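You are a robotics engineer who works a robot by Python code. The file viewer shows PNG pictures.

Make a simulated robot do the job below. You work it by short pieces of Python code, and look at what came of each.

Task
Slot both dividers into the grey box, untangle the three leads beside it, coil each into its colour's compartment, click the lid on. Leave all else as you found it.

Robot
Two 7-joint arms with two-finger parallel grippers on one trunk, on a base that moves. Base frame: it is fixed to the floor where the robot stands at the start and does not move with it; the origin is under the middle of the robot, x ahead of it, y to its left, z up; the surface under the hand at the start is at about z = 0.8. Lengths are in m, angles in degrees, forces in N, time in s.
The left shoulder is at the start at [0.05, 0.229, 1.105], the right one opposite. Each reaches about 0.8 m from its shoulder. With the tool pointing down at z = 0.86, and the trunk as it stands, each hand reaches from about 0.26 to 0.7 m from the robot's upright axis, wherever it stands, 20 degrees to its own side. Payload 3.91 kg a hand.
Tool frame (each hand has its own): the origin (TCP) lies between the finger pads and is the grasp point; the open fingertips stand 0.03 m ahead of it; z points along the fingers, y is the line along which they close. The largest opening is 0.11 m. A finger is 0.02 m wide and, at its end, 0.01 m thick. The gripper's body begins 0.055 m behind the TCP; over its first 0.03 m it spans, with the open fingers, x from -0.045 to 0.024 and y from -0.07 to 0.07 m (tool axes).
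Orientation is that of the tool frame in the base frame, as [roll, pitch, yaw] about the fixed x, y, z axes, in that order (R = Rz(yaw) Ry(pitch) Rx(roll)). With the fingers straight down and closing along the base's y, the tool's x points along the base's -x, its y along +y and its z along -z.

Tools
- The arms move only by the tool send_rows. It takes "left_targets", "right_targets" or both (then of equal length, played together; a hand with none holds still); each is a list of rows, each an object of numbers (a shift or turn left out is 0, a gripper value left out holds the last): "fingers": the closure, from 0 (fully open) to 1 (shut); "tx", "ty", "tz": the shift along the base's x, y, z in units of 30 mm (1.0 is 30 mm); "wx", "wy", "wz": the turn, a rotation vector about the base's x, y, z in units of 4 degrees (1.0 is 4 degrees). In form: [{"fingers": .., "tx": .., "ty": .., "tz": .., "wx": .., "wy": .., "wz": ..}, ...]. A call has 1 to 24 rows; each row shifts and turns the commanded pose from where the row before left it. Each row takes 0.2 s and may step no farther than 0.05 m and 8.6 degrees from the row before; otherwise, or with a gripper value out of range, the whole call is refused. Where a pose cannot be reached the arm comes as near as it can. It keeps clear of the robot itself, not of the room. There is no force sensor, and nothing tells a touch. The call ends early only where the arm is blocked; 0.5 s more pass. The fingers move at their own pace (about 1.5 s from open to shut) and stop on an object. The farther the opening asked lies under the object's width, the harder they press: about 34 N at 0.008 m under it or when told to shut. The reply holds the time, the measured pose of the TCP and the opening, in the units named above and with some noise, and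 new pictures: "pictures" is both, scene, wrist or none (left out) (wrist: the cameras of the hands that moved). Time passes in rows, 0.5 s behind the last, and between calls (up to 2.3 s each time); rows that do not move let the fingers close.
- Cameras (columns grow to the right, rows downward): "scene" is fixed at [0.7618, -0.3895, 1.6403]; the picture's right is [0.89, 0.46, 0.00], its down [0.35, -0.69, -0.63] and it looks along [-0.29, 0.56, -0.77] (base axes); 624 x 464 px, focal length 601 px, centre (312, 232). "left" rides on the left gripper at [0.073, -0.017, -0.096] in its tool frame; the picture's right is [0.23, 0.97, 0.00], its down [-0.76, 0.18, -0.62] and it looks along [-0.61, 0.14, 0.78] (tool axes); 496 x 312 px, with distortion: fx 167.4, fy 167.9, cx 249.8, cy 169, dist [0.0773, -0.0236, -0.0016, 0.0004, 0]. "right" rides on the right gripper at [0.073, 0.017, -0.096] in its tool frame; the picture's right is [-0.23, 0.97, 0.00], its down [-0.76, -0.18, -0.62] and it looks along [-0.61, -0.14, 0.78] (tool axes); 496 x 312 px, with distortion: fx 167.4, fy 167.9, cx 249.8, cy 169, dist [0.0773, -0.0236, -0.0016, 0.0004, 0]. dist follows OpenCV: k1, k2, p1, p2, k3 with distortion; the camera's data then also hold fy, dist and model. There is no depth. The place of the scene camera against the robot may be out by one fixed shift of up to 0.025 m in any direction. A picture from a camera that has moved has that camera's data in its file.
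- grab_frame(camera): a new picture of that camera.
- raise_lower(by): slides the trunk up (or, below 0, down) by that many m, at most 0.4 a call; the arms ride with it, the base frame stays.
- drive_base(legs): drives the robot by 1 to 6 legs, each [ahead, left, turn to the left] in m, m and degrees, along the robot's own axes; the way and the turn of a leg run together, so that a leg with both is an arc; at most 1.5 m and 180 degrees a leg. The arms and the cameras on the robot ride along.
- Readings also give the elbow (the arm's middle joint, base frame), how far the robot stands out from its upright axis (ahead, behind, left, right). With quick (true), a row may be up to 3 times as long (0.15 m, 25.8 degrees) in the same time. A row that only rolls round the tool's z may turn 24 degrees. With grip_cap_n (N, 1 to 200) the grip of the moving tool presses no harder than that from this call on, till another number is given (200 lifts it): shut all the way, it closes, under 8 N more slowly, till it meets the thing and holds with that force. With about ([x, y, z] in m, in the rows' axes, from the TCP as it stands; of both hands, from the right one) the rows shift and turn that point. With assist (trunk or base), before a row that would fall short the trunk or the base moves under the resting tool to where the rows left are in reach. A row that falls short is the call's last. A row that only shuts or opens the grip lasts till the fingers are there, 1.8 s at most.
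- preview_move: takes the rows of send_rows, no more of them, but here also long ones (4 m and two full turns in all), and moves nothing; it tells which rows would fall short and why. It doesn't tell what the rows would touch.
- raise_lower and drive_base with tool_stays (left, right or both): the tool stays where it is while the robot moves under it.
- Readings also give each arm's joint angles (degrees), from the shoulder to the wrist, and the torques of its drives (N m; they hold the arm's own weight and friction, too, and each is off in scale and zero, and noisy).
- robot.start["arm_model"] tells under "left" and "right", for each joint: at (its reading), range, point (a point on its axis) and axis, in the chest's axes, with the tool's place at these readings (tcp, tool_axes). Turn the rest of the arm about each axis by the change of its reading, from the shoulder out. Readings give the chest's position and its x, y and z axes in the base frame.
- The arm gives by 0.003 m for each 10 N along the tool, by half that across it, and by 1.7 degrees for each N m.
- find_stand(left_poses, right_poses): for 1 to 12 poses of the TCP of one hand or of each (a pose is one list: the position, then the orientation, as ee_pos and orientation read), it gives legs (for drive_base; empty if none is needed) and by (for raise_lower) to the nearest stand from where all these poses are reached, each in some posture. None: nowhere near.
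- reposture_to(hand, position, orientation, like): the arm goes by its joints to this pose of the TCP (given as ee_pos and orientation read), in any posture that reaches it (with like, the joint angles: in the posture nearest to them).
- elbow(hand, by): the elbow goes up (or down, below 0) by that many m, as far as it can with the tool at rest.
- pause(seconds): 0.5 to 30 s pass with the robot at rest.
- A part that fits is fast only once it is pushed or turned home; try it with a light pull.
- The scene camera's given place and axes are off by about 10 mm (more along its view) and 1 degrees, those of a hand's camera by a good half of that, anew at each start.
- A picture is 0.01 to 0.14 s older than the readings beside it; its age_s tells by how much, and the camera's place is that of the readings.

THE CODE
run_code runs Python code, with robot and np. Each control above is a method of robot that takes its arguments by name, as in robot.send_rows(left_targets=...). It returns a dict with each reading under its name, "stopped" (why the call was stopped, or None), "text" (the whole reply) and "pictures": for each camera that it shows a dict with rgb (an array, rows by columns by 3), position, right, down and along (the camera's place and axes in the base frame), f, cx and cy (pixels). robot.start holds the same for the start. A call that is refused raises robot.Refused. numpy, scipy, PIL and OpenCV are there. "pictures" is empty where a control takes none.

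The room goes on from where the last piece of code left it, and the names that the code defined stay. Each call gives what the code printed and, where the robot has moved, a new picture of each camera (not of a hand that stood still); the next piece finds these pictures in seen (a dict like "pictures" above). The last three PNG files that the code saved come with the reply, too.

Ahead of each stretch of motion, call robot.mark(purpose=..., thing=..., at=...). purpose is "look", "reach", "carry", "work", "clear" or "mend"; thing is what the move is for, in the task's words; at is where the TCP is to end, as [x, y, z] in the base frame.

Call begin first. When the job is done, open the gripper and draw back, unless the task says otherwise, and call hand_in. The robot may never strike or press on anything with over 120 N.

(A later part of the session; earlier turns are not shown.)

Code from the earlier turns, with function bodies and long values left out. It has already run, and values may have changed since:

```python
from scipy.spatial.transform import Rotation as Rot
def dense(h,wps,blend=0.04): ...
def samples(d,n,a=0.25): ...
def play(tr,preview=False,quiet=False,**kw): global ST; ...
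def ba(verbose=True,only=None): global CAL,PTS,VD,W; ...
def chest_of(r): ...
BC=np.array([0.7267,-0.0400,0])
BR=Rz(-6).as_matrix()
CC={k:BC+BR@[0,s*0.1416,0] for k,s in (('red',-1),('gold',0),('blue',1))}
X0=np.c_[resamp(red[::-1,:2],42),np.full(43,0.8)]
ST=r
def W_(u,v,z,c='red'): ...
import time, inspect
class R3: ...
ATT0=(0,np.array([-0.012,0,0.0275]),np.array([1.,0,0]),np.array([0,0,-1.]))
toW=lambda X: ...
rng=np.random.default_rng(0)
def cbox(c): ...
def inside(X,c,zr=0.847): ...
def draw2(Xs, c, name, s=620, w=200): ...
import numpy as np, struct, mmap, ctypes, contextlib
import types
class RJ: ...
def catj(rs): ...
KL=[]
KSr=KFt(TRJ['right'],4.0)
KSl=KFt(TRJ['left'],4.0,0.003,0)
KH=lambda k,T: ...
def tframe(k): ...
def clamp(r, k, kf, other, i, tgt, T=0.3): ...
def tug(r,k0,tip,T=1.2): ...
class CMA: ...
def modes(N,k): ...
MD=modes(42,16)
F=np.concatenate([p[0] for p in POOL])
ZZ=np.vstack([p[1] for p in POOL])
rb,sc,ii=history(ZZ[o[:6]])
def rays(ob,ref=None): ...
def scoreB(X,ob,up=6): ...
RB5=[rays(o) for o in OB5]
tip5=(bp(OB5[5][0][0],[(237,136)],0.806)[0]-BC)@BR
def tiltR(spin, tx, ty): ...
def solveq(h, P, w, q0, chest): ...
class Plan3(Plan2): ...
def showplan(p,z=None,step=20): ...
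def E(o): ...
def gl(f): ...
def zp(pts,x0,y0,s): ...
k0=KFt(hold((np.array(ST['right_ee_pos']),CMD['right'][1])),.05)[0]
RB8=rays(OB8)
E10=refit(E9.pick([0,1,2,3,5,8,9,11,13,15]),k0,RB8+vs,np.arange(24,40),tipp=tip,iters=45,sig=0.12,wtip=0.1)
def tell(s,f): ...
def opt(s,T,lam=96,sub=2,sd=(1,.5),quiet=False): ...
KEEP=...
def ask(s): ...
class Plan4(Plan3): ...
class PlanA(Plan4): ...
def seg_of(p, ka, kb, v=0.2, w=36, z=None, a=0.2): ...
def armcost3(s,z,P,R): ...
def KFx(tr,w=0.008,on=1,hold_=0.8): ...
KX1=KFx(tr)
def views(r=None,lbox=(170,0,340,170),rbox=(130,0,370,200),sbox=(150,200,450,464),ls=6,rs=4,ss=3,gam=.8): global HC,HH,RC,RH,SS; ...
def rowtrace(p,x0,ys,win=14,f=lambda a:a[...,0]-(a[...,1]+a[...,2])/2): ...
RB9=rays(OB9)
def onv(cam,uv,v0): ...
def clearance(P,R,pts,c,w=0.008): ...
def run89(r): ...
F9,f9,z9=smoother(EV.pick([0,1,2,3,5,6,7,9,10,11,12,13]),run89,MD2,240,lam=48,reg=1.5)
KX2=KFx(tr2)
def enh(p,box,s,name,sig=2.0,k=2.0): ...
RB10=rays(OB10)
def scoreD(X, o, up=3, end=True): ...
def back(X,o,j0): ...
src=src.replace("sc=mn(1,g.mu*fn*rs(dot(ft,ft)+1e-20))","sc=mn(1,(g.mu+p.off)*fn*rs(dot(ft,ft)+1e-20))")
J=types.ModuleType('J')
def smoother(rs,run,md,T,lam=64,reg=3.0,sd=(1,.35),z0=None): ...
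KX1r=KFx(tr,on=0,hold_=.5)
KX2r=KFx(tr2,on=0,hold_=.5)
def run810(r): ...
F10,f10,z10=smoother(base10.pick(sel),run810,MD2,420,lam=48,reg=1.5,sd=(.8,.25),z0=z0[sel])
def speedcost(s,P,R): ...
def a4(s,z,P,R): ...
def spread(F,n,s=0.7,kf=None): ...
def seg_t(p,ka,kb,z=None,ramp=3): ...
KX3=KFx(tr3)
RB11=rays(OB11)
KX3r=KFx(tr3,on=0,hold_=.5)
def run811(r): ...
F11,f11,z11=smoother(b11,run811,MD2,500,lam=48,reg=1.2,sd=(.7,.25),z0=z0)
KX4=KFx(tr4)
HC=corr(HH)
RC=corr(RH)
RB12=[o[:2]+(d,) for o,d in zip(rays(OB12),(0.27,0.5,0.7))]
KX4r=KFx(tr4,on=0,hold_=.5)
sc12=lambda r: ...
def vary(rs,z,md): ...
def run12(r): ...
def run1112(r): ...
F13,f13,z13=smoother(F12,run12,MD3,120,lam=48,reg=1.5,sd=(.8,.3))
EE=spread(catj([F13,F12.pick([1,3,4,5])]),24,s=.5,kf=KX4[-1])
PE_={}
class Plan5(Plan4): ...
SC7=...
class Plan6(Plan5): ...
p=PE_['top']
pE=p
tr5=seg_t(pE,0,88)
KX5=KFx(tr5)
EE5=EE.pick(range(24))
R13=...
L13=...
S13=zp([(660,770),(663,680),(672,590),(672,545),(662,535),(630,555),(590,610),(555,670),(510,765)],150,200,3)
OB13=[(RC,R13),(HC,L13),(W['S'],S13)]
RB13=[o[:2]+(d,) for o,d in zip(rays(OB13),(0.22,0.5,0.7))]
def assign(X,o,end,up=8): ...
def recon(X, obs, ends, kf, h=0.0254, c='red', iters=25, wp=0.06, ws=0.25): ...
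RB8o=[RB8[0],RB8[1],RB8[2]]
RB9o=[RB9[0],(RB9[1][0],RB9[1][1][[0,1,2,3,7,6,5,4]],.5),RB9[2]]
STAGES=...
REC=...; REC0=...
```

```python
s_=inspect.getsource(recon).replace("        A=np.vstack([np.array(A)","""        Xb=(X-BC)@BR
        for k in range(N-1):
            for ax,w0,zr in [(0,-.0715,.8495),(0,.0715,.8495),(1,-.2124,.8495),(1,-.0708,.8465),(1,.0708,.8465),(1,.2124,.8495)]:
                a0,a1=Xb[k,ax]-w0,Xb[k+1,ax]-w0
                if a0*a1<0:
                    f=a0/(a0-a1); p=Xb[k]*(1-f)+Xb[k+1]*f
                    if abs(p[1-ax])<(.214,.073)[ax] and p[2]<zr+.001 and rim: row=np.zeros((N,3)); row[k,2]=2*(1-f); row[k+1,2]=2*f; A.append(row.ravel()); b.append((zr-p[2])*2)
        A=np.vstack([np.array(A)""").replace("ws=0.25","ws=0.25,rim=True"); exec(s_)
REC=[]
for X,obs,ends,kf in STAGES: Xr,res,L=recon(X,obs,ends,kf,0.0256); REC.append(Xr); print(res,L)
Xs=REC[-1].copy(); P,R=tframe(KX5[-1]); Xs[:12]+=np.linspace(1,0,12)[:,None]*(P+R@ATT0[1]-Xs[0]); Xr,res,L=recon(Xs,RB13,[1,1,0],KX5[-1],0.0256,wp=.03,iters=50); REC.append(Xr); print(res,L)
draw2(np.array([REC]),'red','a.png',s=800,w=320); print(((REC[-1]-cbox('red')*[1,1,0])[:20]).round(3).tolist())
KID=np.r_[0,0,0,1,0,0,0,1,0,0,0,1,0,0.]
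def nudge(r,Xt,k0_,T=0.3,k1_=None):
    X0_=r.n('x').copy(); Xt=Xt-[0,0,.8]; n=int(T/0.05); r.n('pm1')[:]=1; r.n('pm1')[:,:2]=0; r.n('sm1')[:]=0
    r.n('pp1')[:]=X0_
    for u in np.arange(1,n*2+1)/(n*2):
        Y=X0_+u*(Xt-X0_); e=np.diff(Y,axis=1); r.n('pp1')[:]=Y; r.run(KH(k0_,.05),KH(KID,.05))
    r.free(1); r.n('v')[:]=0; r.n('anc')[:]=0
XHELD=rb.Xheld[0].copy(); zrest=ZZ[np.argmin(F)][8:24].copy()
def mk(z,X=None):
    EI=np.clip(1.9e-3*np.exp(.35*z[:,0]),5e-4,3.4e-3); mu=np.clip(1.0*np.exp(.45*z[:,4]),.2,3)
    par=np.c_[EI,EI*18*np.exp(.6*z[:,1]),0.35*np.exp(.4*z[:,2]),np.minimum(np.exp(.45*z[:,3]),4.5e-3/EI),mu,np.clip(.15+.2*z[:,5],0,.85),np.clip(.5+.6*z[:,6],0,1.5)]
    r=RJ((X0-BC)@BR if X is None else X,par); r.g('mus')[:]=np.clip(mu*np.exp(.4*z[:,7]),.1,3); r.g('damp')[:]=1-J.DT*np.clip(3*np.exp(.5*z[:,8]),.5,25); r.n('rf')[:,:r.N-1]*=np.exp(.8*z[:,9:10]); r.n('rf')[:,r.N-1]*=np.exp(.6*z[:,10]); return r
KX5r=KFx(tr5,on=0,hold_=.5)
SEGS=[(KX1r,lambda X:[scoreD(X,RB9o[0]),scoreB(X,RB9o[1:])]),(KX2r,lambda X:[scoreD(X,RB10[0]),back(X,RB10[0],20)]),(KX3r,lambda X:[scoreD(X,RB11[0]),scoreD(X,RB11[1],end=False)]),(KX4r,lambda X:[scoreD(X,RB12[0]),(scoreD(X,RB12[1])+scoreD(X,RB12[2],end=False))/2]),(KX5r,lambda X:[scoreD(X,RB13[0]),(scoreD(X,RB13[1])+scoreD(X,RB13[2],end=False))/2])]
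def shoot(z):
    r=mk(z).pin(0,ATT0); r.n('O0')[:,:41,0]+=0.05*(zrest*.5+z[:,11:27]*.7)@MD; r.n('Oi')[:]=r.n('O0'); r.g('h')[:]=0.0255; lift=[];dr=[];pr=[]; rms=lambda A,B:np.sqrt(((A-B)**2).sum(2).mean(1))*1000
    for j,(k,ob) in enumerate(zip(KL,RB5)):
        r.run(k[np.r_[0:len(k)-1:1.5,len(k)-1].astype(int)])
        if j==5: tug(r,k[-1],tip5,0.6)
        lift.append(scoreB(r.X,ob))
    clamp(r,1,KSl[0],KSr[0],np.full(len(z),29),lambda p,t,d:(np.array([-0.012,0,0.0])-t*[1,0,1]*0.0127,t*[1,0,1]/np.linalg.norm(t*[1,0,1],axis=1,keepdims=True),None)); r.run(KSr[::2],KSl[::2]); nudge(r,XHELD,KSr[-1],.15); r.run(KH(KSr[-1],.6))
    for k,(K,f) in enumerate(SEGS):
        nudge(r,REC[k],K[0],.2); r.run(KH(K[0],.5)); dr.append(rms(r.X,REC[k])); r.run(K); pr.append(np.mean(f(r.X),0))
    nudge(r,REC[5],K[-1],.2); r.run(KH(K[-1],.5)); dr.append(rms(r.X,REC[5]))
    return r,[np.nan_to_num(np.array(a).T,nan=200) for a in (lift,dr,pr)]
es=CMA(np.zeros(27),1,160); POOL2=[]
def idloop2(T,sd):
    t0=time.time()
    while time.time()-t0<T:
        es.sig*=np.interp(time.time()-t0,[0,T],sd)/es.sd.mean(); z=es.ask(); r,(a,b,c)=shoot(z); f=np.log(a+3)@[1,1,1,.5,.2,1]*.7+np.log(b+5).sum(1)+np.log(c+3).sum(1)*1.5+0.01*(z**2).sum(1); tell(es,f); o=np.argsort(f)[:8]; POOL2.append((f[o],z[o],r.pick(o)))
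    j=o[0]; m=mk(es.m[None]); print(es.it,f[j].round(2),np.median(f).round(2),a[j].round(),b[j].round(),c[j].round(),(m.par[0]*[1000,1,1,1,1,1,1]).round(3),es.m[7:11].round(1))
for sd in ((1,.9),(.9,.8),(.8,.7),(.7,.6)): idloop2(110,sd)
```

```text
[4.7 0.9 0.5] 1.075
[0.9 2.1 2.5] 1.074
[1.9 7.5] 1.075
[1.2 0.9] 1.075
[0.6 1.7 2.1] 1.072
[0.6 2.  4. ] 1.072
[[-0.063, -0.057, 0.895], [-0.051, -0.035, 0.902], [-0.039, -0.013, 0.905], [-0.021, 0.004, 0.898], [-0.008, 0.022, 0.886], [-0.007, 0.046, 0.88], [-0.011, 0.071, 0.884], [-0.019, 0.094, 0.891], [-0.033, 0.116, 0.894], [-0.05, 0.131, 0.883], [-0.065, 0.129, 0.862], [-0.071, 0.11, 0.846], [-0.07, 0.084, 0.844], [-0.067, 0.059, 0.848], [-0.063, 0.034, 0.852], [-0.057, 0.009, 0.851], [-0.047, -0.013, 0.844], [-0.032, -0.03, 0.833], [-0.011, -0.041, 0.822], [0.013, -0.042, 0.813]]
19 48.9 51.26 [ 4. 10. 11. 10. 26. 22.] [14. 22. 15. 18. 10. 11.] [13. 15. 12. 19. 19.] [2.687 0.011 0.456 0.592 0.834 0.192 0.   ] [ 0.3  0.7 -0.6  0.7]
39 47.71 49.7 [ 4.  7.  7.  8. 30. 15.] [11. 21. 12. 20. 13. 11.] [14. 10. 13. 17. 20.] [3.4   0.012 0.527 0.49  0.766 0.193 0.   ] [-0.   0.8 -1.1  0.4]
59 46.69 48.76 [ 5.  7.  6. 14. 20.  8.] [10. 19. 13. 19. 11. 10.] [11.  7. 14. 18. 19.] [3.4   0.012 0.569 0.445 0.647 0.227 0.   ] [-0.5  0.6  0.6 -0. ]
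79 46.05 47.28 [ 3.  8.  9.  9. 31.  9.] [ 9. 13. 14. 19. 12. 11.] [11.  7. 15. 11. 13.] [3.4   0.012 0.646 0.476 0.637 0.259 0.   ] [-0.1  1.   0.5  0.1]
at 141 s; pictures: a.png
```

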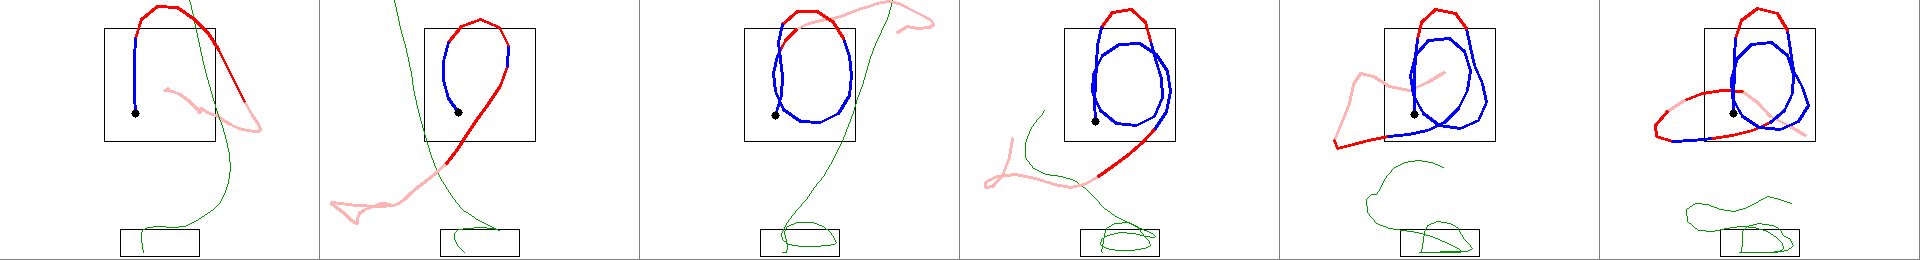

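```python
J1=J; a=src.index("        sc=mn(1,g.MY*p.st"); b=src.index("        q.Mw=(a0+a1)")
src2=src[:a]+"""        my=g.MY*p.st; sc=mn(1,my*rs(E[0]*E[0]+E[1]*E[1]+1e-12)); ax=g.sn[1]; E=V3([lt(0,ax,clip(E[0],-my,my),E[0]*sc),lt(0,ax,clip(E[1],-my,my),E[1]*sc),clip(E[2],-g.MT,g.MT)]); p.O0=O-E
        Z=O-p.Oi; sc=mn(1,g.sn[2]*rs(Z[0]*Z[0]+Z[1]*Z[1]+1e-12)); Z=V3([Z[0]*sc,Z[1]*sc,Z[2]]); p.Oi=O-Z
        E=V3([e+(z-e)*k for e,z,k in zip(E,Z,(g.KS,g.KS,g.sn[0]))])+(O-p.Op)*0.4; p.Op=O; kb=g.Kb*.5; E=V3([E[0]+Z[0]*(p.st-1)*g.KS*2,E[1]+Z[1]*(p.st-1)*g.KS*2,E[2]])
"""+src[b:]
src2=src2.replace("DT=0.001; SUB=50","DT=0.0005; SUB=100"); J=types.ModuleType('J'); exec(src2,J.__dict__)
PN='EIs fb Kf GJs ft ax ky plug mu mus damp roll rollp'.split()
class RK(RJ):
    # par: spring, friction moment, stick stiffness, twist spring, twist friction, per-axis flag, set curvature, plug weight, mu, self mu, air damping, rolling (lead, plug)
    def __init__(s,X,par):
        par=np.atleast_2d(par); r=R3(X,np.ones((len(par),5))); s.N=r.N; s.h=r.h; s.S=np.zeros((len(par),J.G0+J.NS*(r.N+3)),'f4'); s.load(r); s.n('Oi')[:]=s.n('O0'); s.g('h')[:]=s.h; s.setpar(par)
    def setpar(s,par):
        s.par=np.array(par,float); EIs,fb,Kf,GJs,ft,ax,ky,plug,mu,mus,damp,roll,rollp=s.par.T; h=s.h; Kt=np.minimum(Kf,6e-3)
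        for k,v in dict(Kb=(EIs+Kf)/h,KS=EIs/(EIs+Kf),MY=fb/Kf*h,Kt=(GJs+Kt)/h,MT=ft/Kt*h,mu=mu,mus=mus,damp=1-damp*J.DT,kc=h/9.81/J.DT**2*.3).items(): s.g(k)[:]=v
        o=J.GL['sn'][0]; s.S[:,o]=GJs/(GJs+Kt); s.S[:,o+1]=ax; s.S[:,o+2]=ky*h
        w=s.n('w'); w[:]=h; w[:,-3:]+=plug[:,None]*[.25,.5,.25]; w[:,:2]+=plug[:,None]*.15; s.n('im')[:]=9.81/w; s.n('st')[:]=1; s.n('st')[:,s.N-2]=2.5
        s.n('rf')[:]=(0.002*h*mu*roll)[:,None]; s.n('rf')[:,s.N-1]=w[:,-2]*0.014*rollp; return s
def par_of(z):
    e=lambda m,s,k:m*np.exp(s*z[:,k]); mu=np.clip(e(.7,.35,4),.2,2.5)
    return np.c_[np.minimum(e(.9e-3,.35,0),3e-3),e(.009,.4,1),np.clip(e(5e-3,.5,5),1e-3,1.05e-2),np.minimum(e(1.3e-3,.45,3),8e-3),e(.002,1.,6),z[:,27]>0,e(80,.5,28),e(.5,.35,2),mu,np.clip(mu*e(1,.4,7),.1,3),np.clip(e(4,.5,8),.5,30),e(1,.8,9),e(1,.6,10)]
def mk(z,X=None): return RK((X0-BC)@BR if X is None else X,par_of(z))
zm=es.m.copy(); es=CMA(np.r_[np.zeros(11),zm[11:27],0,0],1,128); es.C[11:27,11:27]*=.4; POOL2=[]
def idloop2(T,sd):
    t0=time.time()
    while time.time()-t0<T:
        es.sig*=np.interp(time.time()-t0,[0,T],sd)/es.sd.mean(); z=es.ask(); r,(a,b,c)=shoot(z); f=np.log(a+3)@[1,1,1,.5,.2,1]*.7+np.log(b+5).sum(1)+np.log(c+3).sum(1)*1.5+0.01*(z**2).sum(1); tell(es,f); o=np.argsort(f)[:8]; POOL2.append((f[o],z[o],r.pick(o)))
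    j=o[0]; print(es.it,f[j].round(2),np.median(f).round(2),a[j].round(),b[j].round(),c[j].round(),'\n   ',dict(zip(PN,(par_of(es.m[None])[0]*[1e3,1,1e3,1e3,1,1,1,1,1,1,1,1,1]).round(3).tolist())),es.m[27].round(1))
for sd in ((.8,.7),(.7,.6),(.6,.5),(.5,.45)): idloop2(160,sd)
```

```text
18 45.13 47.4 [ 7.  9.  6. 17. 31.  7.] [ 5. 10. 10.  8.  6.  7.] [10. 19. 18. 11. 10.] 
    {'EIs': 0.865, 'fb': 0.009, 'Kf': 10.5, 'GJs': 1.266, 'ft': 0.0, 'ax': 1.0, 'ky': 160.716, 'plug': 0.628, 'mu': 0.633, 'mus': 0.575, 'damp': 5.512, 'roll': 0.932, 'rollp': 0.836} 1.2
36 44.16 46.31 [ 5.  9.  5. 15. 37.  6.] [ 5.  9. 10.  8.  7.  7.] [11. 11. 19. 10. 10.] 
    {'EIs': 0.97, 'fb': 0.011, 'Kf': 10.5, 'GJs': 1.312, 'ft': 0.0, 'ax': 1.0, 'ky': 110.698, 'plug': 0.622, 'mu': 0.654, 'mus': 0.743, 'damp': 4.924, 'roll': 1.178, 'rollp': 0.757} 1.4
54 44.3 45.55 [ 6. 11.  8. 13. 26.  8.] [ 5.  7. 10.  9.  8.  8.] [12.  8. 18. 12.  9.] 
    {'EIs': 0.923, 'fb': 0.011, 'Kf': 10.5, 'GJs': 1.335, 'ft': 0.0, 'ax': 1.0, 'ky': 102.301, 'plug': 0.609, 'mu': 0.615, 'mus': 0.94, 'damp': 4.936, 'roll': 0.691, 'rollp': 0.876} 1.0
72 44.02 45.17 [ 4. 10.  7. 17. 24.  7.] [ 5.  9. 10.  8.  7.  7.] [11.  9. 20. 11.  9.] 
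    {'EIs': 0.931, 'fb': 0.011, 'Kf': 10.5, 'GJs': 1.273, 'ft': 0.0, 'ax': 1.0, 'ky': 117.744, 'plug': 0.569, 'mu': 0.609, 'mus': 0.791, 'damp': 5.189, 'roll': 1.781, 'rollp': 0.817} 1.2
at 141 s; pictures: none, as the robot has not moved
```

```python
s_=inspect.getsource(shoot).replace("r.n('Oi')[:]=r.n('O0');","r.n('Oi')[:]=r.n('O0')*np.clip(0.7+0.3*z[:,28],0,1.3)[:,None,None];").replace("r.run(k[np.r_[0:len(k)-1:1.5,len(k)-1].astype(int)])","r.run(k[np.r_[0:len(k)-15:1.5,len(k)-15:len(k)].astype(int)])"); exec(s_)
def par_of(z):
    e=lambda m,s,k:m*np.exp(s*z[:,k]); mu=np.clip(e(.7,.35,4),.2,2.5)
    return np.c_[np.minimum(e(.9e-3,.35,0),3e-3),e(.009,.4,1),np.clip(e(5e-3,.5,5),1e-3,1.05e-2),np.minimum(e(1.3e-3,.45,3),8e-3),e(.002,1.,6),z[:,27]>0,200+0*mu,e(.5,.35,2),mu,np.clip(mu*e(1,.4,7),.1,3),np.clip(e(4,.5,8),.5,30),e(1,.8,9),e(1,.6,10)]
zm=es.m.copy(); zm[28]=0; zm[5]=1.6; zm[6]=max(zm[6],-1.2); print(es.m.round(1)); es=CMA(zm,1,128); es.C[11:27,11:27]*=.6; es.C[28,28]=4; POOL2=[]
for sd in ((.7,.6),(.6,.5),(.5,.4)): idloop2(200,sd); print('frac',0.7+0.3*es.m[28],'ft',par_of(es.m[None])[0,4])
```

```text
[ 0.1  0.5  0.4 -0.  -0.4  2.4 -2.7  0.7  0.5  0.7 -0.3 -1.  -1.7 -1.9 -3.6 -0.   2.4  0.3  1.2 -0.5  0.6  1.9  2.5 -0.3 -5.1 -0.4  0.2  1.2  0.8]
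22 44.72 47.15 [ 6. 10.  6. 17. 20.  8.] [ 7.  7. 10. 15.  8.  8.] [10. 10. 16. 11. 13.] 
    {'EIs': 0.916, 'fb': 0.011, 'Kf': 10.5, 'GJs': 1.267, 'ft': 0.0, 'ax': 1.0, 'ky': 200.0, 'plug': 0.527, 'mu': 0.668, 'mus': 0.989, 'damp': 3.783, 'roll': 1.461, 'rollp': 0.835} 1.4
frac 1.0255573284847261 ft 0.00027178367018550583
45 44.18 46.03 [ 5.  9.  7. 14. 24.  7.] [ 6.  8. 10. 15.  8.  8.] [10.  9. 18. 11.  8.] 
    {'EIs': 0.883, 'fb': 0.011, 'Kf': 10.5, 'GJs': 1.266, 'ft': 0.0, 'ax': 1.0, 'ky': 200.0, 'plug': 0.631, 'mu': 0.599, 'mus': 0.748, 'damp': 5.079, 'roll': 3.943, 'rollp': 0.801} 1.3
frac 1.0562389303029085 ft 0.00017690939977987419
69 43.78 45.06 [ 6.  9.  5. 14. 35.  7.] [ 6. 10. 10.  9.  7.  7.] [10. 10. 17. 11.  8.] 
    {'EIs': 0.833, 'fb': 0.011, 'Kf': 10.5, 'GJs': 1.245, 'ft': 0.0, 'ax': 1.0, 'ky': 200.0, 'plug': 0.658, 'mu': 0.567, 'mus': 0.907, 'damp': 6.062, 'roll': 3.639, 'rollp': 0.797} 0.9
frac 1.1614933793366162 ft 0.0002729521514263143
at 141 s; pictures: none, as the robot has not moved
```

```python
Fp=np.concatenate([p[0] for p in POOL2[-30:]]); Zp=np.vstack([p[1] for p in POOL2[-30:]]); Rp=catj([p[2] for p in POOL2[-30:]]); o=np.argsort(Fp)[:16]; ZBEST=Zp[o]; EF=Rp.pick(o); EF.run(KH(KX5[-1],.5))
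print(scoreD(EF.X,RB13[0]).round(),scoreD(EF.X,RB13[2],end=False).round(),EF.n('d')[:6,-2].round(1))
CHS=chest_of(ST); qR=np.array(ST['right_joint angles'],float); MASK=np.r_[np.ones(32),np.zeros(8)+.05,np.ones(3)]
w0=[-120,105,-48,158]; w1=[-128,125,-52,158]; w2=[-131,138,-60,158]
starts={'back':np.array([[0.0,-0.04,0.97]+w0,[0.08,-0.08,0.95]+w0,[0.04,-0.17,0.92]+w1,[-0.05,-0.12,0.91]+w1,[-0.02,-0.04,0.885]+w2,[-0.01,-0.03,0.845]+w2]),
 'up':np.array([[-0.04,-0.03,1.03]+w0,[0.03,0.0,1.08]+w0,[0.07,-0.08,1.0]+w1,[0.0,-0.13,0.93]+w1,[-0.02,-0.04,0.885]+w2,[-0.01,-0.03,0.845]+w2]),
 'right':np.array([[-0.03,-0.13,0.93]+w0,[0.0,-0.2,0.91]+w0,[-0.08,-0.16,0.90]+w1,[-0.09,-0.05,0.90]+w1,[-0.03,0.0,0.88]+w2,[-0.02,0.0,0.845]+w2])}
SC8=np.vstack([[[.035,.035,.02,6,12,10,8]]*4,SC7[6:]]); PF={}
for nm,b in starts.items():
    p=Plan6(EF,'red','right',qR,b,6,SC8); p.mask=MASK; p.sched=[(7,0)]; p.keep=KEEP; p.wi=0.8; p.wt=0.; p.wtab=.1; p.wn=.25; p.tmin=2.4
    print(nm); p.opt(150,lam=64,sd=(.9,.45)); PF[nm]=p; print((~inside(p.S[-1,0][:,:32],'red')).sum(-1))
```

```text
[4. 5. 4. 5. 4. 5. 5. 4. 6. 5. 4. 4. 5. 5. 5. 5.] [4. 5. 4. 5. 4. 5. 5. 4. 7. 5. 4. 4. 5. 5. 5. 5.] [[ 0.1 -0.2 -1. ]
 [ 0.1 -0.3 -0.9]
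 [ 0.2 -0.5 -0.8]
 [ 0.2 -0.3 -0.9]
 [ 0.2 -0.2 -1. ]
 [ 0.2 -0.2 -1. ]]
back
it 89 med 0.46 | mean: 0.34 arm 0.17 [2 2 2 3 2 3 2 2 3 3 2 2 2 2 3 2] [2.5 2.5 2.5 2.5 2.5 2.5 2.5 2.5 2.5 2.5]
[0 0 0 0 0 0 0 0 0 0 0 0 0 0 0 0]
up
it 90 med 0.51 | mean: 0.37 arm 0.18 [2 3 3 2 2 3 3 2 2 3 2 2 2 3 2 2] [2.5 2.5 2.5 2.5 2.5 2.5 2.5 2.5 2.5 2.5]
[0 0 0 0 0 0 0 0 0 0 0 0 0 0 0 0]
right
it 80 med 0.46 | mean: 0.33 arm 0.15 [3 2 3 2 3 2 3 3 2 3 2 3 3 3 3 3] [2.5 2.5 2.5 2.5 2.5 2.5 2.5 2.5 2.5 2.5]
[0 0 0 0 0 0 0 0 0 0 0 0 0 0 0 0]
at 141 s; pictures: none, as the robot has not moved
```

```python
p=PF['right']; showplan(p,step=15); Sr=p.S[[1,3,5,7,8],0][:,:3]
bR=p.knots(p.es.m[None])[0]
starts={'sweep1':np.array([[0.04,-0.05,0.95]+w0,[0.115,-0.02,0.895]+w0,[0.07,-0.005,0.882]+w1,[0.02,-0.03,0.88]+w1,[-0.03,-0.12,0.9]+w1,[-0.06,-0.08,0.9]+w2,[-0.02,-0.04,0.88]+w2,[-0.01,-0.03,0.845]+w2]),
 'sweep2':np.vstack([bR[:3],[0.06,-0.08,0.93]+w2,[0.115,-0.015,0.89]+w2,[0.06,-0.005,0.881]+w2,[0.025,-0.015,0.868]+w2,[0.01,-0.025,0.843]+w2])}
sm=[.01,.012,.003,6,10,8,6]; bg=[.03,.03,.015,6,12,10,8]; out=[]
for nm,b in starts.items():
    sc=np.array([bg,sm,sm,sm,bg,bg,SC7[6],SC7[7]] if nm=='sweep1' else [bg,bg,bg,bg,sm,sm,SC7[6],SC7[7]])
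    p=Plan6(EF,'red','right',qR,b,7.6,sc); p.sched=[(7,0)]; p.keep=KEEP; p.wi=0.8; p.wt=0.; p.wtab=.1; p.wn=.25; p.tmin=2.4
    print(nm); p.opt(200,lam=64,sd=(.9,.45)); PF[nm]=p; showplan(p,step=19); out.append(p.S[[1,3,5,7,8],0][:,:3])
draw2(np.concatenate([Sr]+out,1),'red','a.png')
```

```text
0 [-0.059 -0.054  0.926] [-125.    0.   18.] [  85.   41. -116.   90.  101.  -48.  161.]
30 [-0.023 -0.15   0.9  ] [-144.   -0.   15.] [  87.   41. -126.   74.  118.  -47.  156.]
60 [ 0.043 -0.143  0.957] [-156.    7.   26.] [  90.   39. -125.   63.  138.  -48.  151.]
90 [ 0.015 -0.056  0.895] [-151.    4.   29.] [  83.   31. -125.   64.  139.  -40.  150.]
120 [-0.008 -0.035  0.858] [-147.   -4.   20.] [  81.   22. -128.   59.  133.  -45.  157.]
clear 0.007 at 90 lim [0. 0. 0. 0. 0. 0. 0.]
sweep1
it 92 med 1.00 | mean: 0.60 arm 0.46 [0 0 0 0 0 0 0 0 0 0 0 0 0 0 0 0] [2.5 2.5 2.6 2.5 2.5 2.5 2.5 2.5 2.5 2.5]
0 [-0.059 -0.054  0.926] [-125.    0.   18.] [  85.   41. -116.   90.  101.  -48.  161.]
38 [ 0.109 -0.03   0.902] [-135.   18.   11.] [  81.   16. -120.   47.  108.  -39.  157.]
76 [-0.016 -0.038  0.881] [-134.   -8.   11.] [  86.   20. -130.   62.  126.  -53.  155.]
114 [-0.007 -0.122  0.9  ] [-158.   -4.   26.] [  86.   35. -129.   62.  143.  -51.  153.]
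152 [-0.033 -0.027  0.857] [-151.  -17.   22.] [  76.   20. -122.   50.  135.  -62.  158.]
clear -0.005 at 56 lim [0. 0. 0. 0. 0. 0. 0.]
sweep2
it 99 med 0.93 | mean: 0.75 arm 0.39 [0 0 3 0 1 1 1 0 0 0 0 0 0 2 3 1] [2.4 2.4 2.5 2.4 2.4 2.4 2.4 2.4 2.4 2.4]
0 [-0.059 -0.054  0.926] [-125.    0.   18.] [  85.   41. -116.   90.  101.  -48.  161.]
38 [ 0.001 -0.194  0.917] [-141.   -0.    6.] [  84.   42. -116.   68.  104.  -59.  157.]
76 [ 0.071 -0.097  0.905] [-140.   13.   16.] [  82.   29. -118.   57.  115.  -41.  152.]
114 [ 0.016 -0.019  0.855] [-135.   -4.   16.] [  77.   16. -123.   48.  127.  -52.  147.]
152 [ 0.031 -0.031  0.853] [-150.   -8.   13.] [  75.    9. -127.   32.  135.  -62.  155.]
clear -0.004 at 106 lim [0. 0. 0. 0. 0. 0. 0.]
at 141 s; pictures: a.png
```

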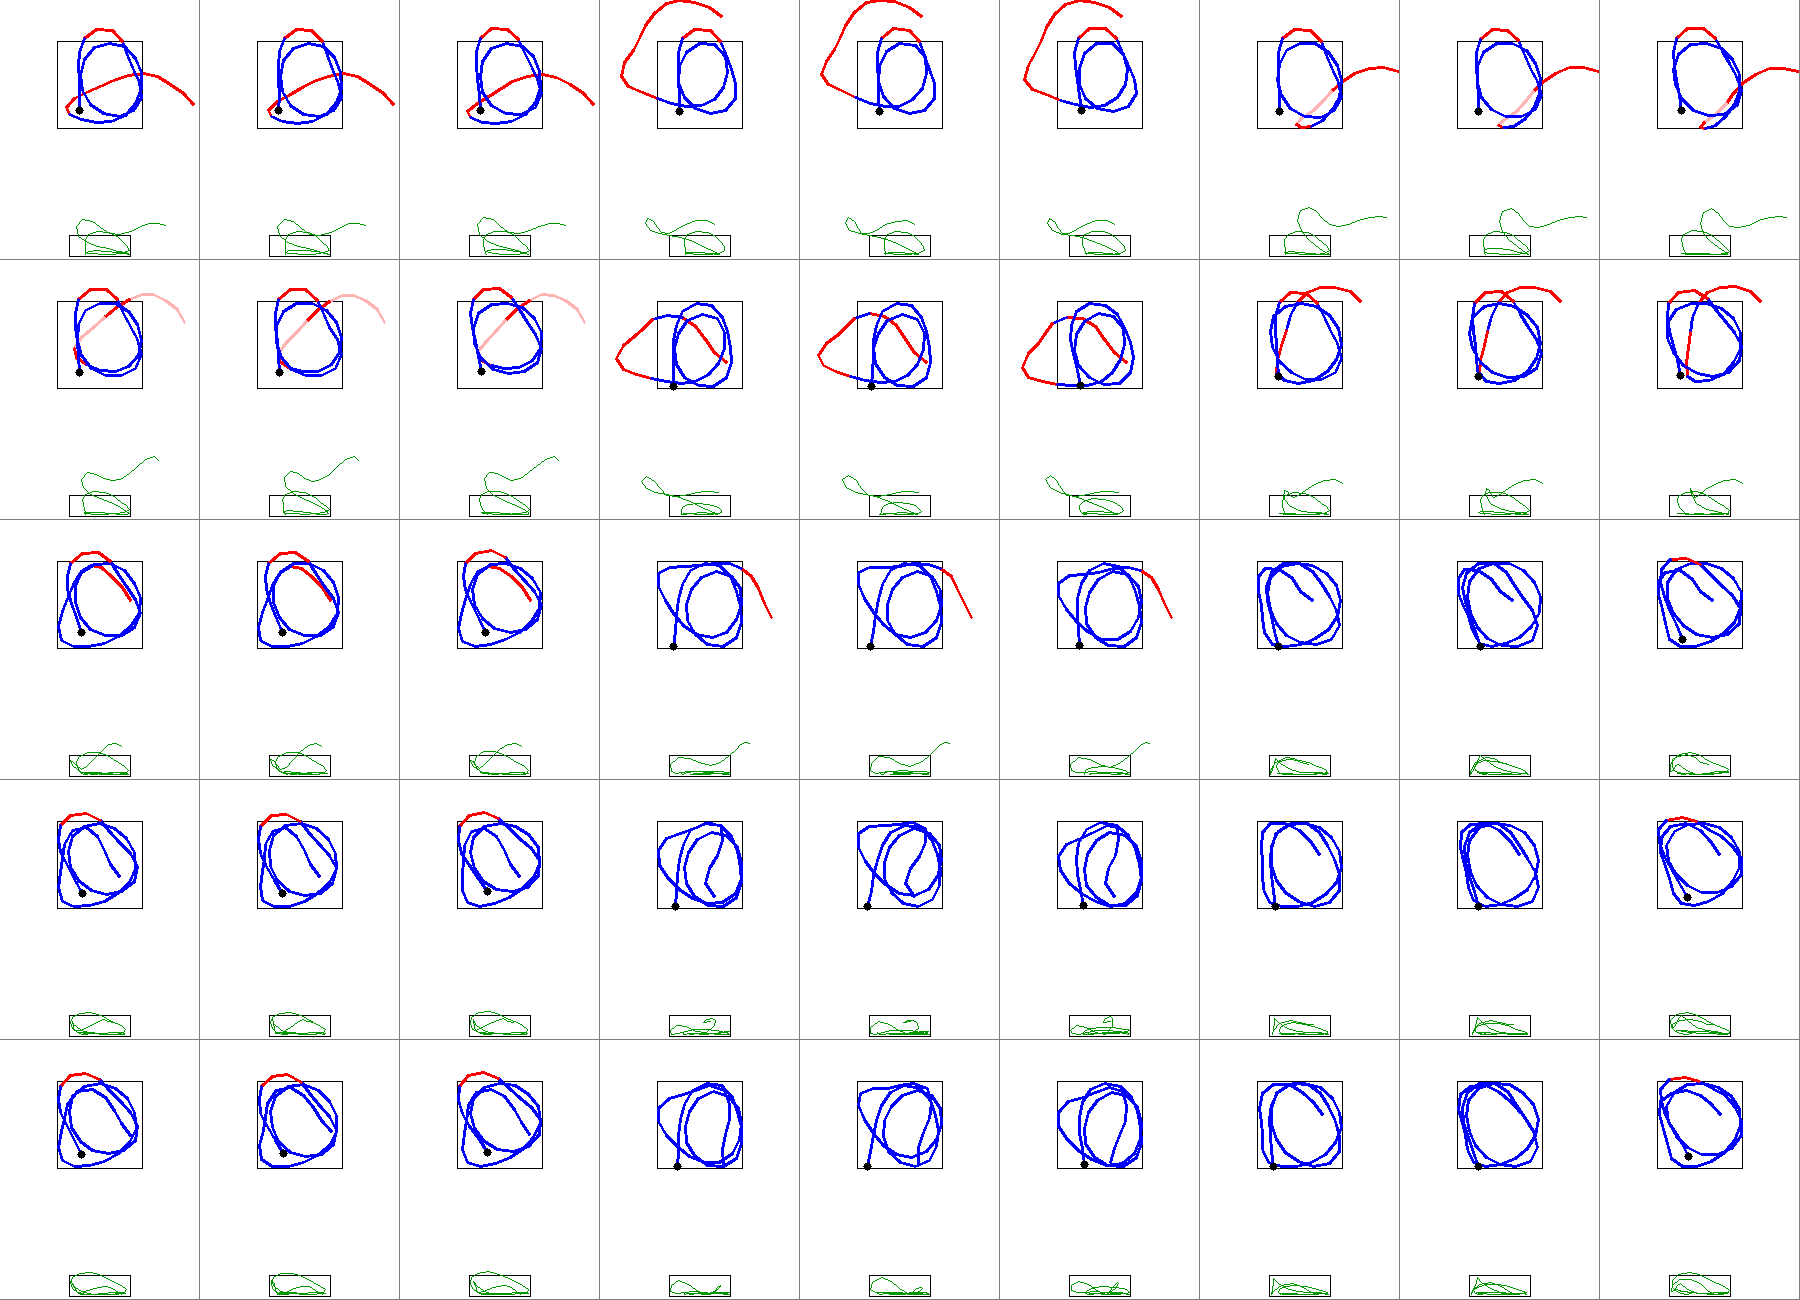

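```python
p=PF['sweep1']; showplan(p,step=8); tr6=seg_t(p,0,78)
def tipz(tr):
    fp=np.array([[x,y,0.03] for x in(-.01,.01) for y in(-.014,.014)]); T=tr[0][:,None]+np.einsum('kij,nj->kni',tr[1].as_matrix(),fp); L=(T-CC['red']*[1,1,0])@BR; j=L[...,2].argmin(1); return L[np.arange(len(L)),j]
print(tipz(tr6)[8:].round(3)); print((REC[5]-cbox('red')*[1,1,0])[33:40].round(3))
play({'right':seg_t(p,0,p.n)},preview=True);
```

```text
0 [-0.059 -0.054  0.926] [-125.    0.   18.] [  85.   41. -116.   90.  101.  -48.  161.]
8 [-0.05  -0.051  0.926] [-124.    1.   18.] [  85.   40. -115.   88.  101.  -48.  159.]
16 [-0.023 -0.042  0.926] [-122.    3.   17.] [  84.   36. -113.   82.  101.  -49.  156.]
24 [ 0.019 -0.033  0.918] [-123.    7.   16.] [  82.   30. -113.   72.  102.  -47.  154.]
32 [ 0.075 -0.032  0.905] [-130.   13.   14.] [  81.   22. -116.   57.  105.  -42.  155.]
40 [ 0.116 -0.028  0.902] [-136.   19.   11.] [  81.   14. -121.   45.  110.  -38.  158.]
48 [ 0.108 -0.013  0.894] [-138.   16.   10.] [  81.   10. -127.   42.  118.  -40.  158.]
56 [ 0.061 -0.001  0.879] [-137.    6.   10.] [  83.    9. -132.   47.  125.  -44.  157.]
64 [ 0.015 -0.002  0.872] [-135.   -3.   11.] [  84.   12. -133.   54.  129.  -49.  155.]
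72 [-0.011 -0.019  0.876] [-134.   -8.   11.] [  85.   17. -131.   59.  128.  -52.  155.]
80 [-0.017 -0.065  0.888] [-136.   -8.   10.] [  87.   24. -130.   64.  124.  -54.  156.]
88 [-0.017 -0.127  0.902] [-142.   -7.    9.] [  89.   32. -129.   67.  121.  -56.  158.]
96 [-0.016 -0.163  0.908] [-149.   -6.   11.] [  90.   36. -130.   67.  124.  -55.  158.]
104 [-0.01  -0.16   0.906] [-155.   -4.   17.] [  89.   37. -131.   65.  132.  -52.  156.]
112 [-0.006 -0.132  0.901] [-158.   -3.   24.] [  87.   35. -130.   63.  141.  -51.  154.]
120 [-0.014 -0.091  0.897] [-157.   -6.   30.] [  84.   33. -127.   61.  145.  -52.  151.]
128 [-0.026 -0.055  0.89 ] [-154.  -11.   32.] [  80.   30. -123.   60.  145.  -55.  151.]
136 [-0.032 -0.036  0.876] [-152.  -15.   29.] [  78.   25. -122.   56.  142.  -59.  154.]
144 [-0.033 -0.029  0.861] [-151.  -17.   24.] [  76.   21. -122.   52.  137.  -61.  157.]
152 [-0.033 -0.027  0.857] [-151.  -17.   22.] [  76.   20. -122.   50.  135.  -62.  158.]
clear -0.005 at 56 lim [0. 0. 0. 0. 0. 0. 0.]
[[ 0.066 -0.026  0.872]
 [ 0.092 -0.025  0.869]
 [ 0.109 -0.021  0.868]
 [ 0.112 -0.014  0.866]
 [ 0.099 -0.005  0.862]
 [ 0.076  0.002  0.855]
 [ 0.069 -0.013  0.847]
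 [ 0.041 -0.011  0.841]
 [ 0.018 -0.013  0.839]
 [ 0.001 -0.018  0.84 ]
 [-0.01  -0.03   0.843]
 [-0.015 -0.045  0.848]
 [-0.017 -0.057  0.851]
 [-0.017 -0.062  0.852]]
[[ 0.043 -0.038  0.843]
 [ 0.068 -0.034  0.849]
 [ 0.089 -0.022  0.855]
 [ 0.095  0.003  0.858]
 [ 0.081  0.023  0.853]
 [ 0.058  0.031  0.844]
 [ 0.035  0.031  0.833]]
38 rows: every row is in reach
at 141 s; pictures: scene
```

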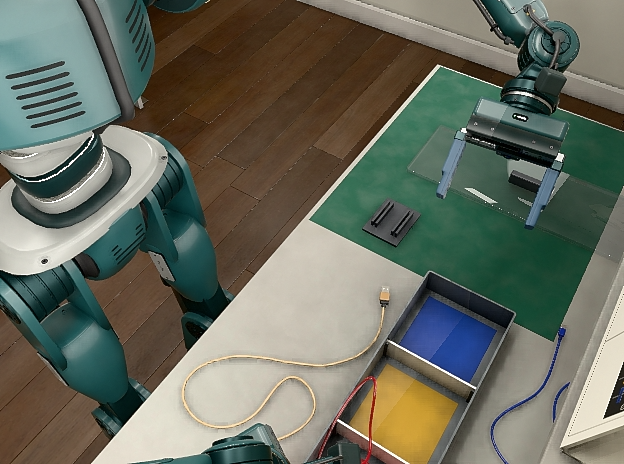

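```python
def TR_(sp,tx,ty): return Rot.from_matrix(tiltR(np.array([sp*1.]),np.array([tx*1.]),np.array([ty*1.]))[0])
def tipw(u,v,z,Q,c='red'): return (W_(u,v,z,c)-Q.apply([0,0,0.03]),Q)
def plan_tr(h,wps,v=0.12,blend=0.012,a=0.2):
    d=dense(h,wps,blend); n=max(2,int(np.ceil(d[3]/(v*0.2)/(1-a)))); return samples(d,n,a)
Qs=TR_(-134,6,8); Qe=TR_(-134,0,8); out=[]; TRS=[]
for ue,ze in ((0.055,0.849),(0.04,0.838),(0.03,0.83)):
    wp=[tipw(0.06,-0.02,0.895,TR_(-128,8,12)),tipw(0.13,-0.005,0.885,Qs),tipw(0.132,0.002,0.849,Qs),tipw(0.09,0.003,0.852,Qs),tipw(0.05,0.003,0.852,Qe),tipw(ue-0.005,0.0,ze,Qe)]
    t=plan_tr('right',wp,v=0.11); TRS.append(t); r=EF.pick(range(16)); k=KFx(t); k[:,2]+=0.003; S=r.run(k,None,4); out.append(S[1:,:3]); print(len(t[0]),(~inside(r.X[:,20:],'red')).sum(1),r.X[:,20:,2].max(1).round(3)[:8])
draw2(np.concatenate(out,1),'red','a.png'); print(tipz(TRS[1])[8:].round(3))
```

```text
19 [2 2 2 2 2 2 2 2 2 2 2 2 2 2 2 2] [0.852 0.851 0.852 0.851 0.852 0.852 0.852 0.851]
20 [2 2 2 2 2 2 2 2 2 2 2 2 2 2 2 2] [0.852 0.852 0.851 0.851 0.851 0.851 0.852 0.851]
21 [2 2 2 2 2 2 3 2 2 2 2 2 2 2 2 2] [0.852 0.852 0.852 0.852 0.851 0.851 0.853 0.851]
[[ 0.057 -0.018  0.891]
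 [ 0.077 -0.013  0.888]
 [ 0.12  -0.025  0.885]
 [ 0.134 -0.02   0.877]
 [ 0.136 -0.016  0.857]
 [ 0.126 -0.014  0.848]
 [ 0.104 -0.014  0.85 ]
 [ 0.082 -0.013  0.85 ]
 [ 0.06  -0.013  0.849]
 [ 0.048 -0.015  0.843]
 [ 0.042 -0.016  0.838]
 [ 0.04  -0.016  0.836]]
at 141 s; pictures: a.png
```

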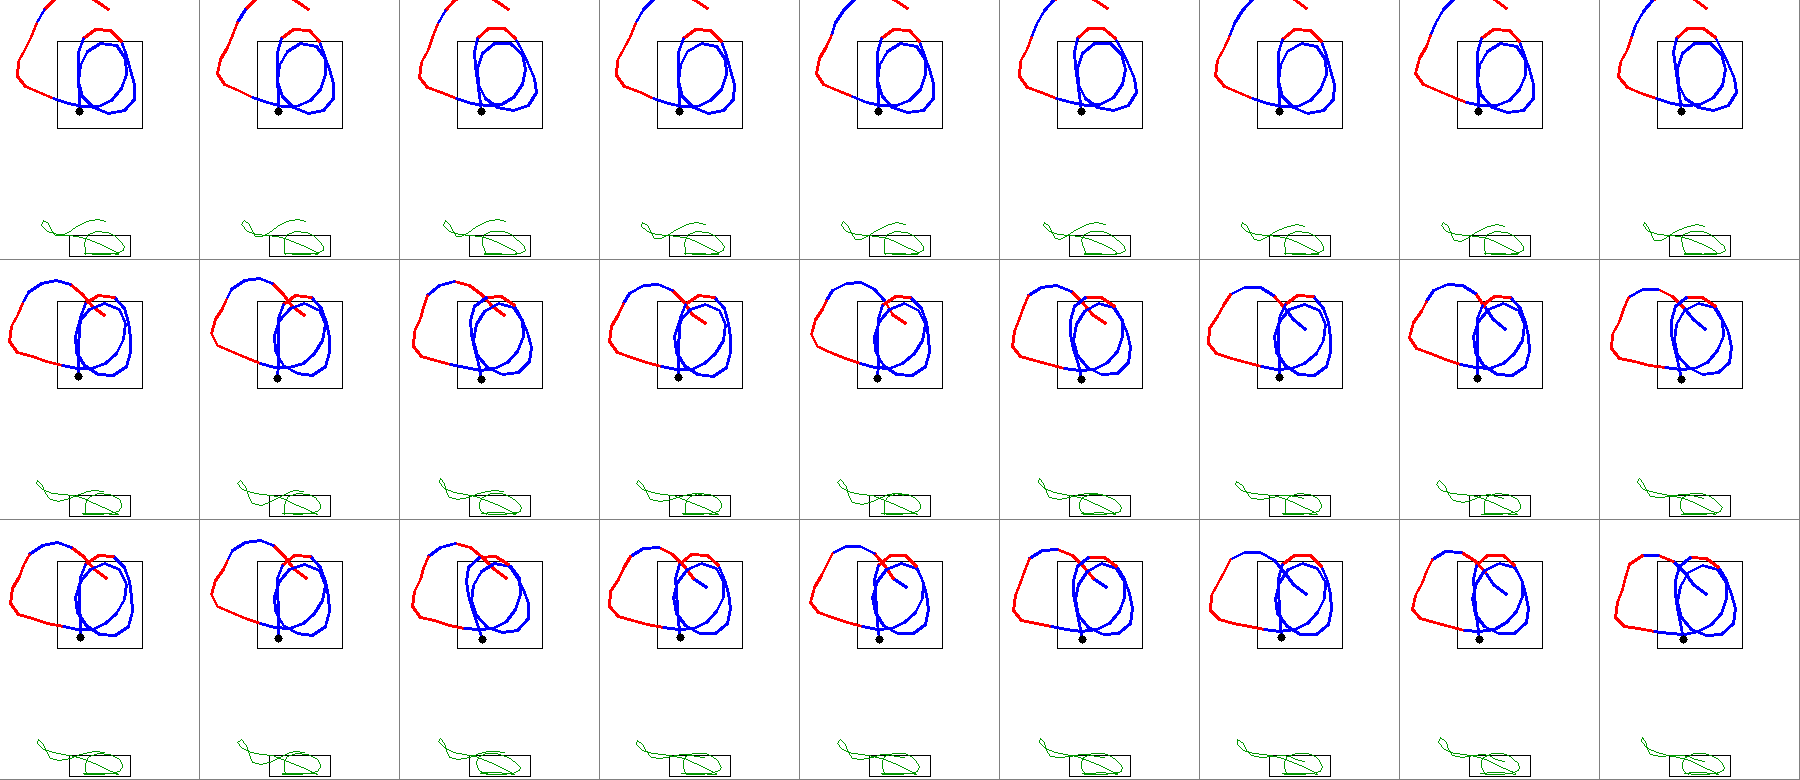

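```python
def widen(F,n,kf,s=1.0):
    r=F.pick(np.arange(n)%len(F.S)); h=r.g('h').copy(); sg=np.array([.2,.2,0,.2,.5,0,0,.25,.3,.3,.3,.5,.4])*s; par=r.par*np.exp(sg*rng.standard_normal((n,13))); r.setpar(par)
    k=16; d=0.04*s*rng.standard_normal((n,k))@modes(r.N,k); r.n('Oi')[:,:r.N-1,0]+=d; r.run(KH(kf,.6)); return r
EFW=catj([EF.pick(range(8)),widen(EF,16,KX5[-1])]); bR=PF['right'].knots(PF['right'].es.m[None])[0]; bR[-1,2]=0.846
p=Plan6(EFW,'red','right',qR,bR,6,SC8); p.mask=MASK; p.sched=[(7,0)]; p.keep=KEEP; p.wi=0.8; p.wt=0.; p.wtab=.1; p.wn=.25; p.tmin=2.4; p.ws=1.5
p.opt(200,lam=64,sd=(.6,.4),sub=3); print((~inside(p.S[-1,0][:,:32],'red')).sum(-1)); showplan(p,step=12); draw2(p.S[[2,5,8],0][:,8:16],'red','a.png')
play({'right':seg_t(p,0,p.n)},preview=True);
```

```text
it 86 med 0.63 | mean: 0.57 arm 0.20 [3 3 3 3 3 3 3 3 3 3 3 5 3 3 3 4] [2.5 2.4 2.5 2.5 2.5 2.4 2.5 2.5 2.5 2.5]
[0 0 0 0 0 0 0 0 0 0 0 3 0 0 0 2 0 6 0 0 0 3 0 0]
0 [-0.059 -0.054  0.926] [-125.    0.   18.] [  85.   41. -116.   90.  101.  -48.  161.]
12 [-0.05  -0.078  0.912] [-128.   -2.   13.] [  85.   39. -118.   84.  103.  -51.  161.]
24 [-0.032 -0.124  0.897] [-134.   -6.    6.] [  86.   35. -123.   73.  108.  -57.  160.]
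36 [-0.01  -0.144  0.901] [-138.   -5.    6.] [  88.   33. -126.   67.  114.  -56.  156.]
48 [ 0.025 -0.147  0.911] [-142.    1.   11.] [  87.   33. -125.   61.  121.  -53.  152.]
60 [ 0.054 -0.142  0.922] [-147.    5.   15.] [  86.   31. -123.   55.  126.  -51.  151.]
72 [ 0.05  -0.123  0.924] [-151.    2.   17.] [  87.   29. -125.   54.  129.  -53.  154.]
84 [ 0.024 -0.089  0.913] [-153.   -2.   21.] [  86.   28. -126.   57.  135.  -53.  156.]
96 [ 0.    -0.054  0.893] [-153.   -5.   26.] [  84.   27. -127.   59.  141.  -50.  155.]
108 [-0.004 -0.036  0.867] [-148.   -6.   20.] [  83.   20. -131.   56.  139.  -49.  155.]
120 [-0.001 -0.031  0.857] [-145.   -6.   16.] [  83.   17. -134.   54.  137.  -48.  156.]
clear 0.004 at 106 lim [0. 0. 0. 0. 0. 0. 0.]
30 rows: every row is in reach
at 141 s; pictures: scene, a.png
```

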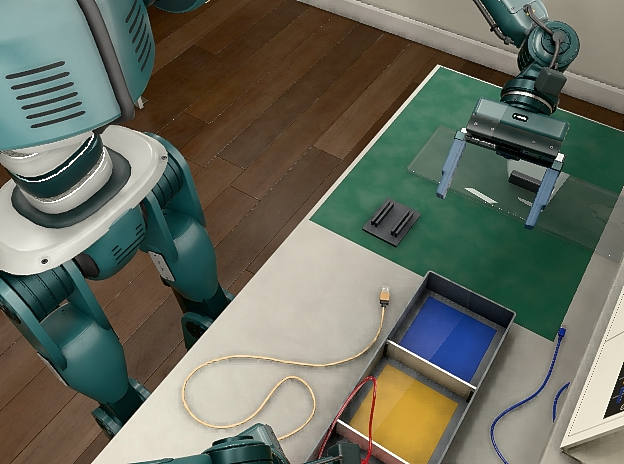

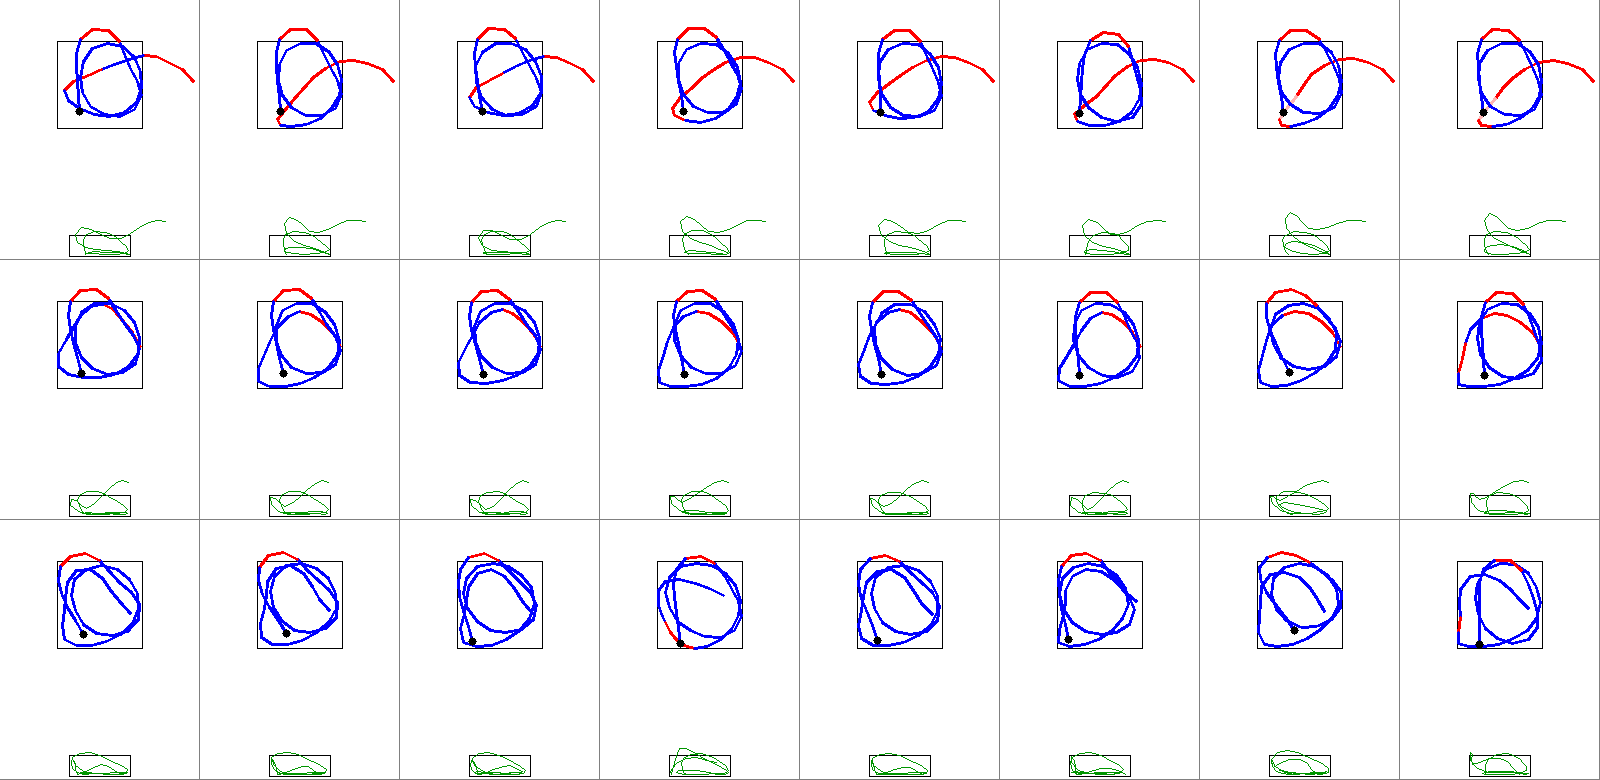

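```python
pF=p; tr6=seg_t(pF,0,88); print(len(tr6[0])-1)
robot.mark(purpose='work',thing='red lead',at=tr6[0][-1].tolist())
play({'right':tr6})
KX6=KFx(tr6); EF6=EFW.pick(range(24)); EF6.run(KX6)
views(lbox=(200,30,300,140),ls=8,rbox=(80,0,360,220),rs=4); draw2(EF6.X[None,:8],'red','c.png')
```

```text
24
t 146.2 stopped None
right [0.718, -0.2578, 0.9082] [-158.0, -9.4, 25.0] open 0.0083 err mm [-0.5  0.5  1.2] deg [ 0.2  0.1 -0.1]
   J [76.5, 31.8, -106.5, 58.7, 118.8, -58.7, 162.3] T [12.79, 0.02, 7.13, -1.92, 0.28, 0.18, 0.04] elb [0.4612, -0.4181, 1.2163]
at 146 s; pictures: scene, right, a.png, b.png, c.png
```

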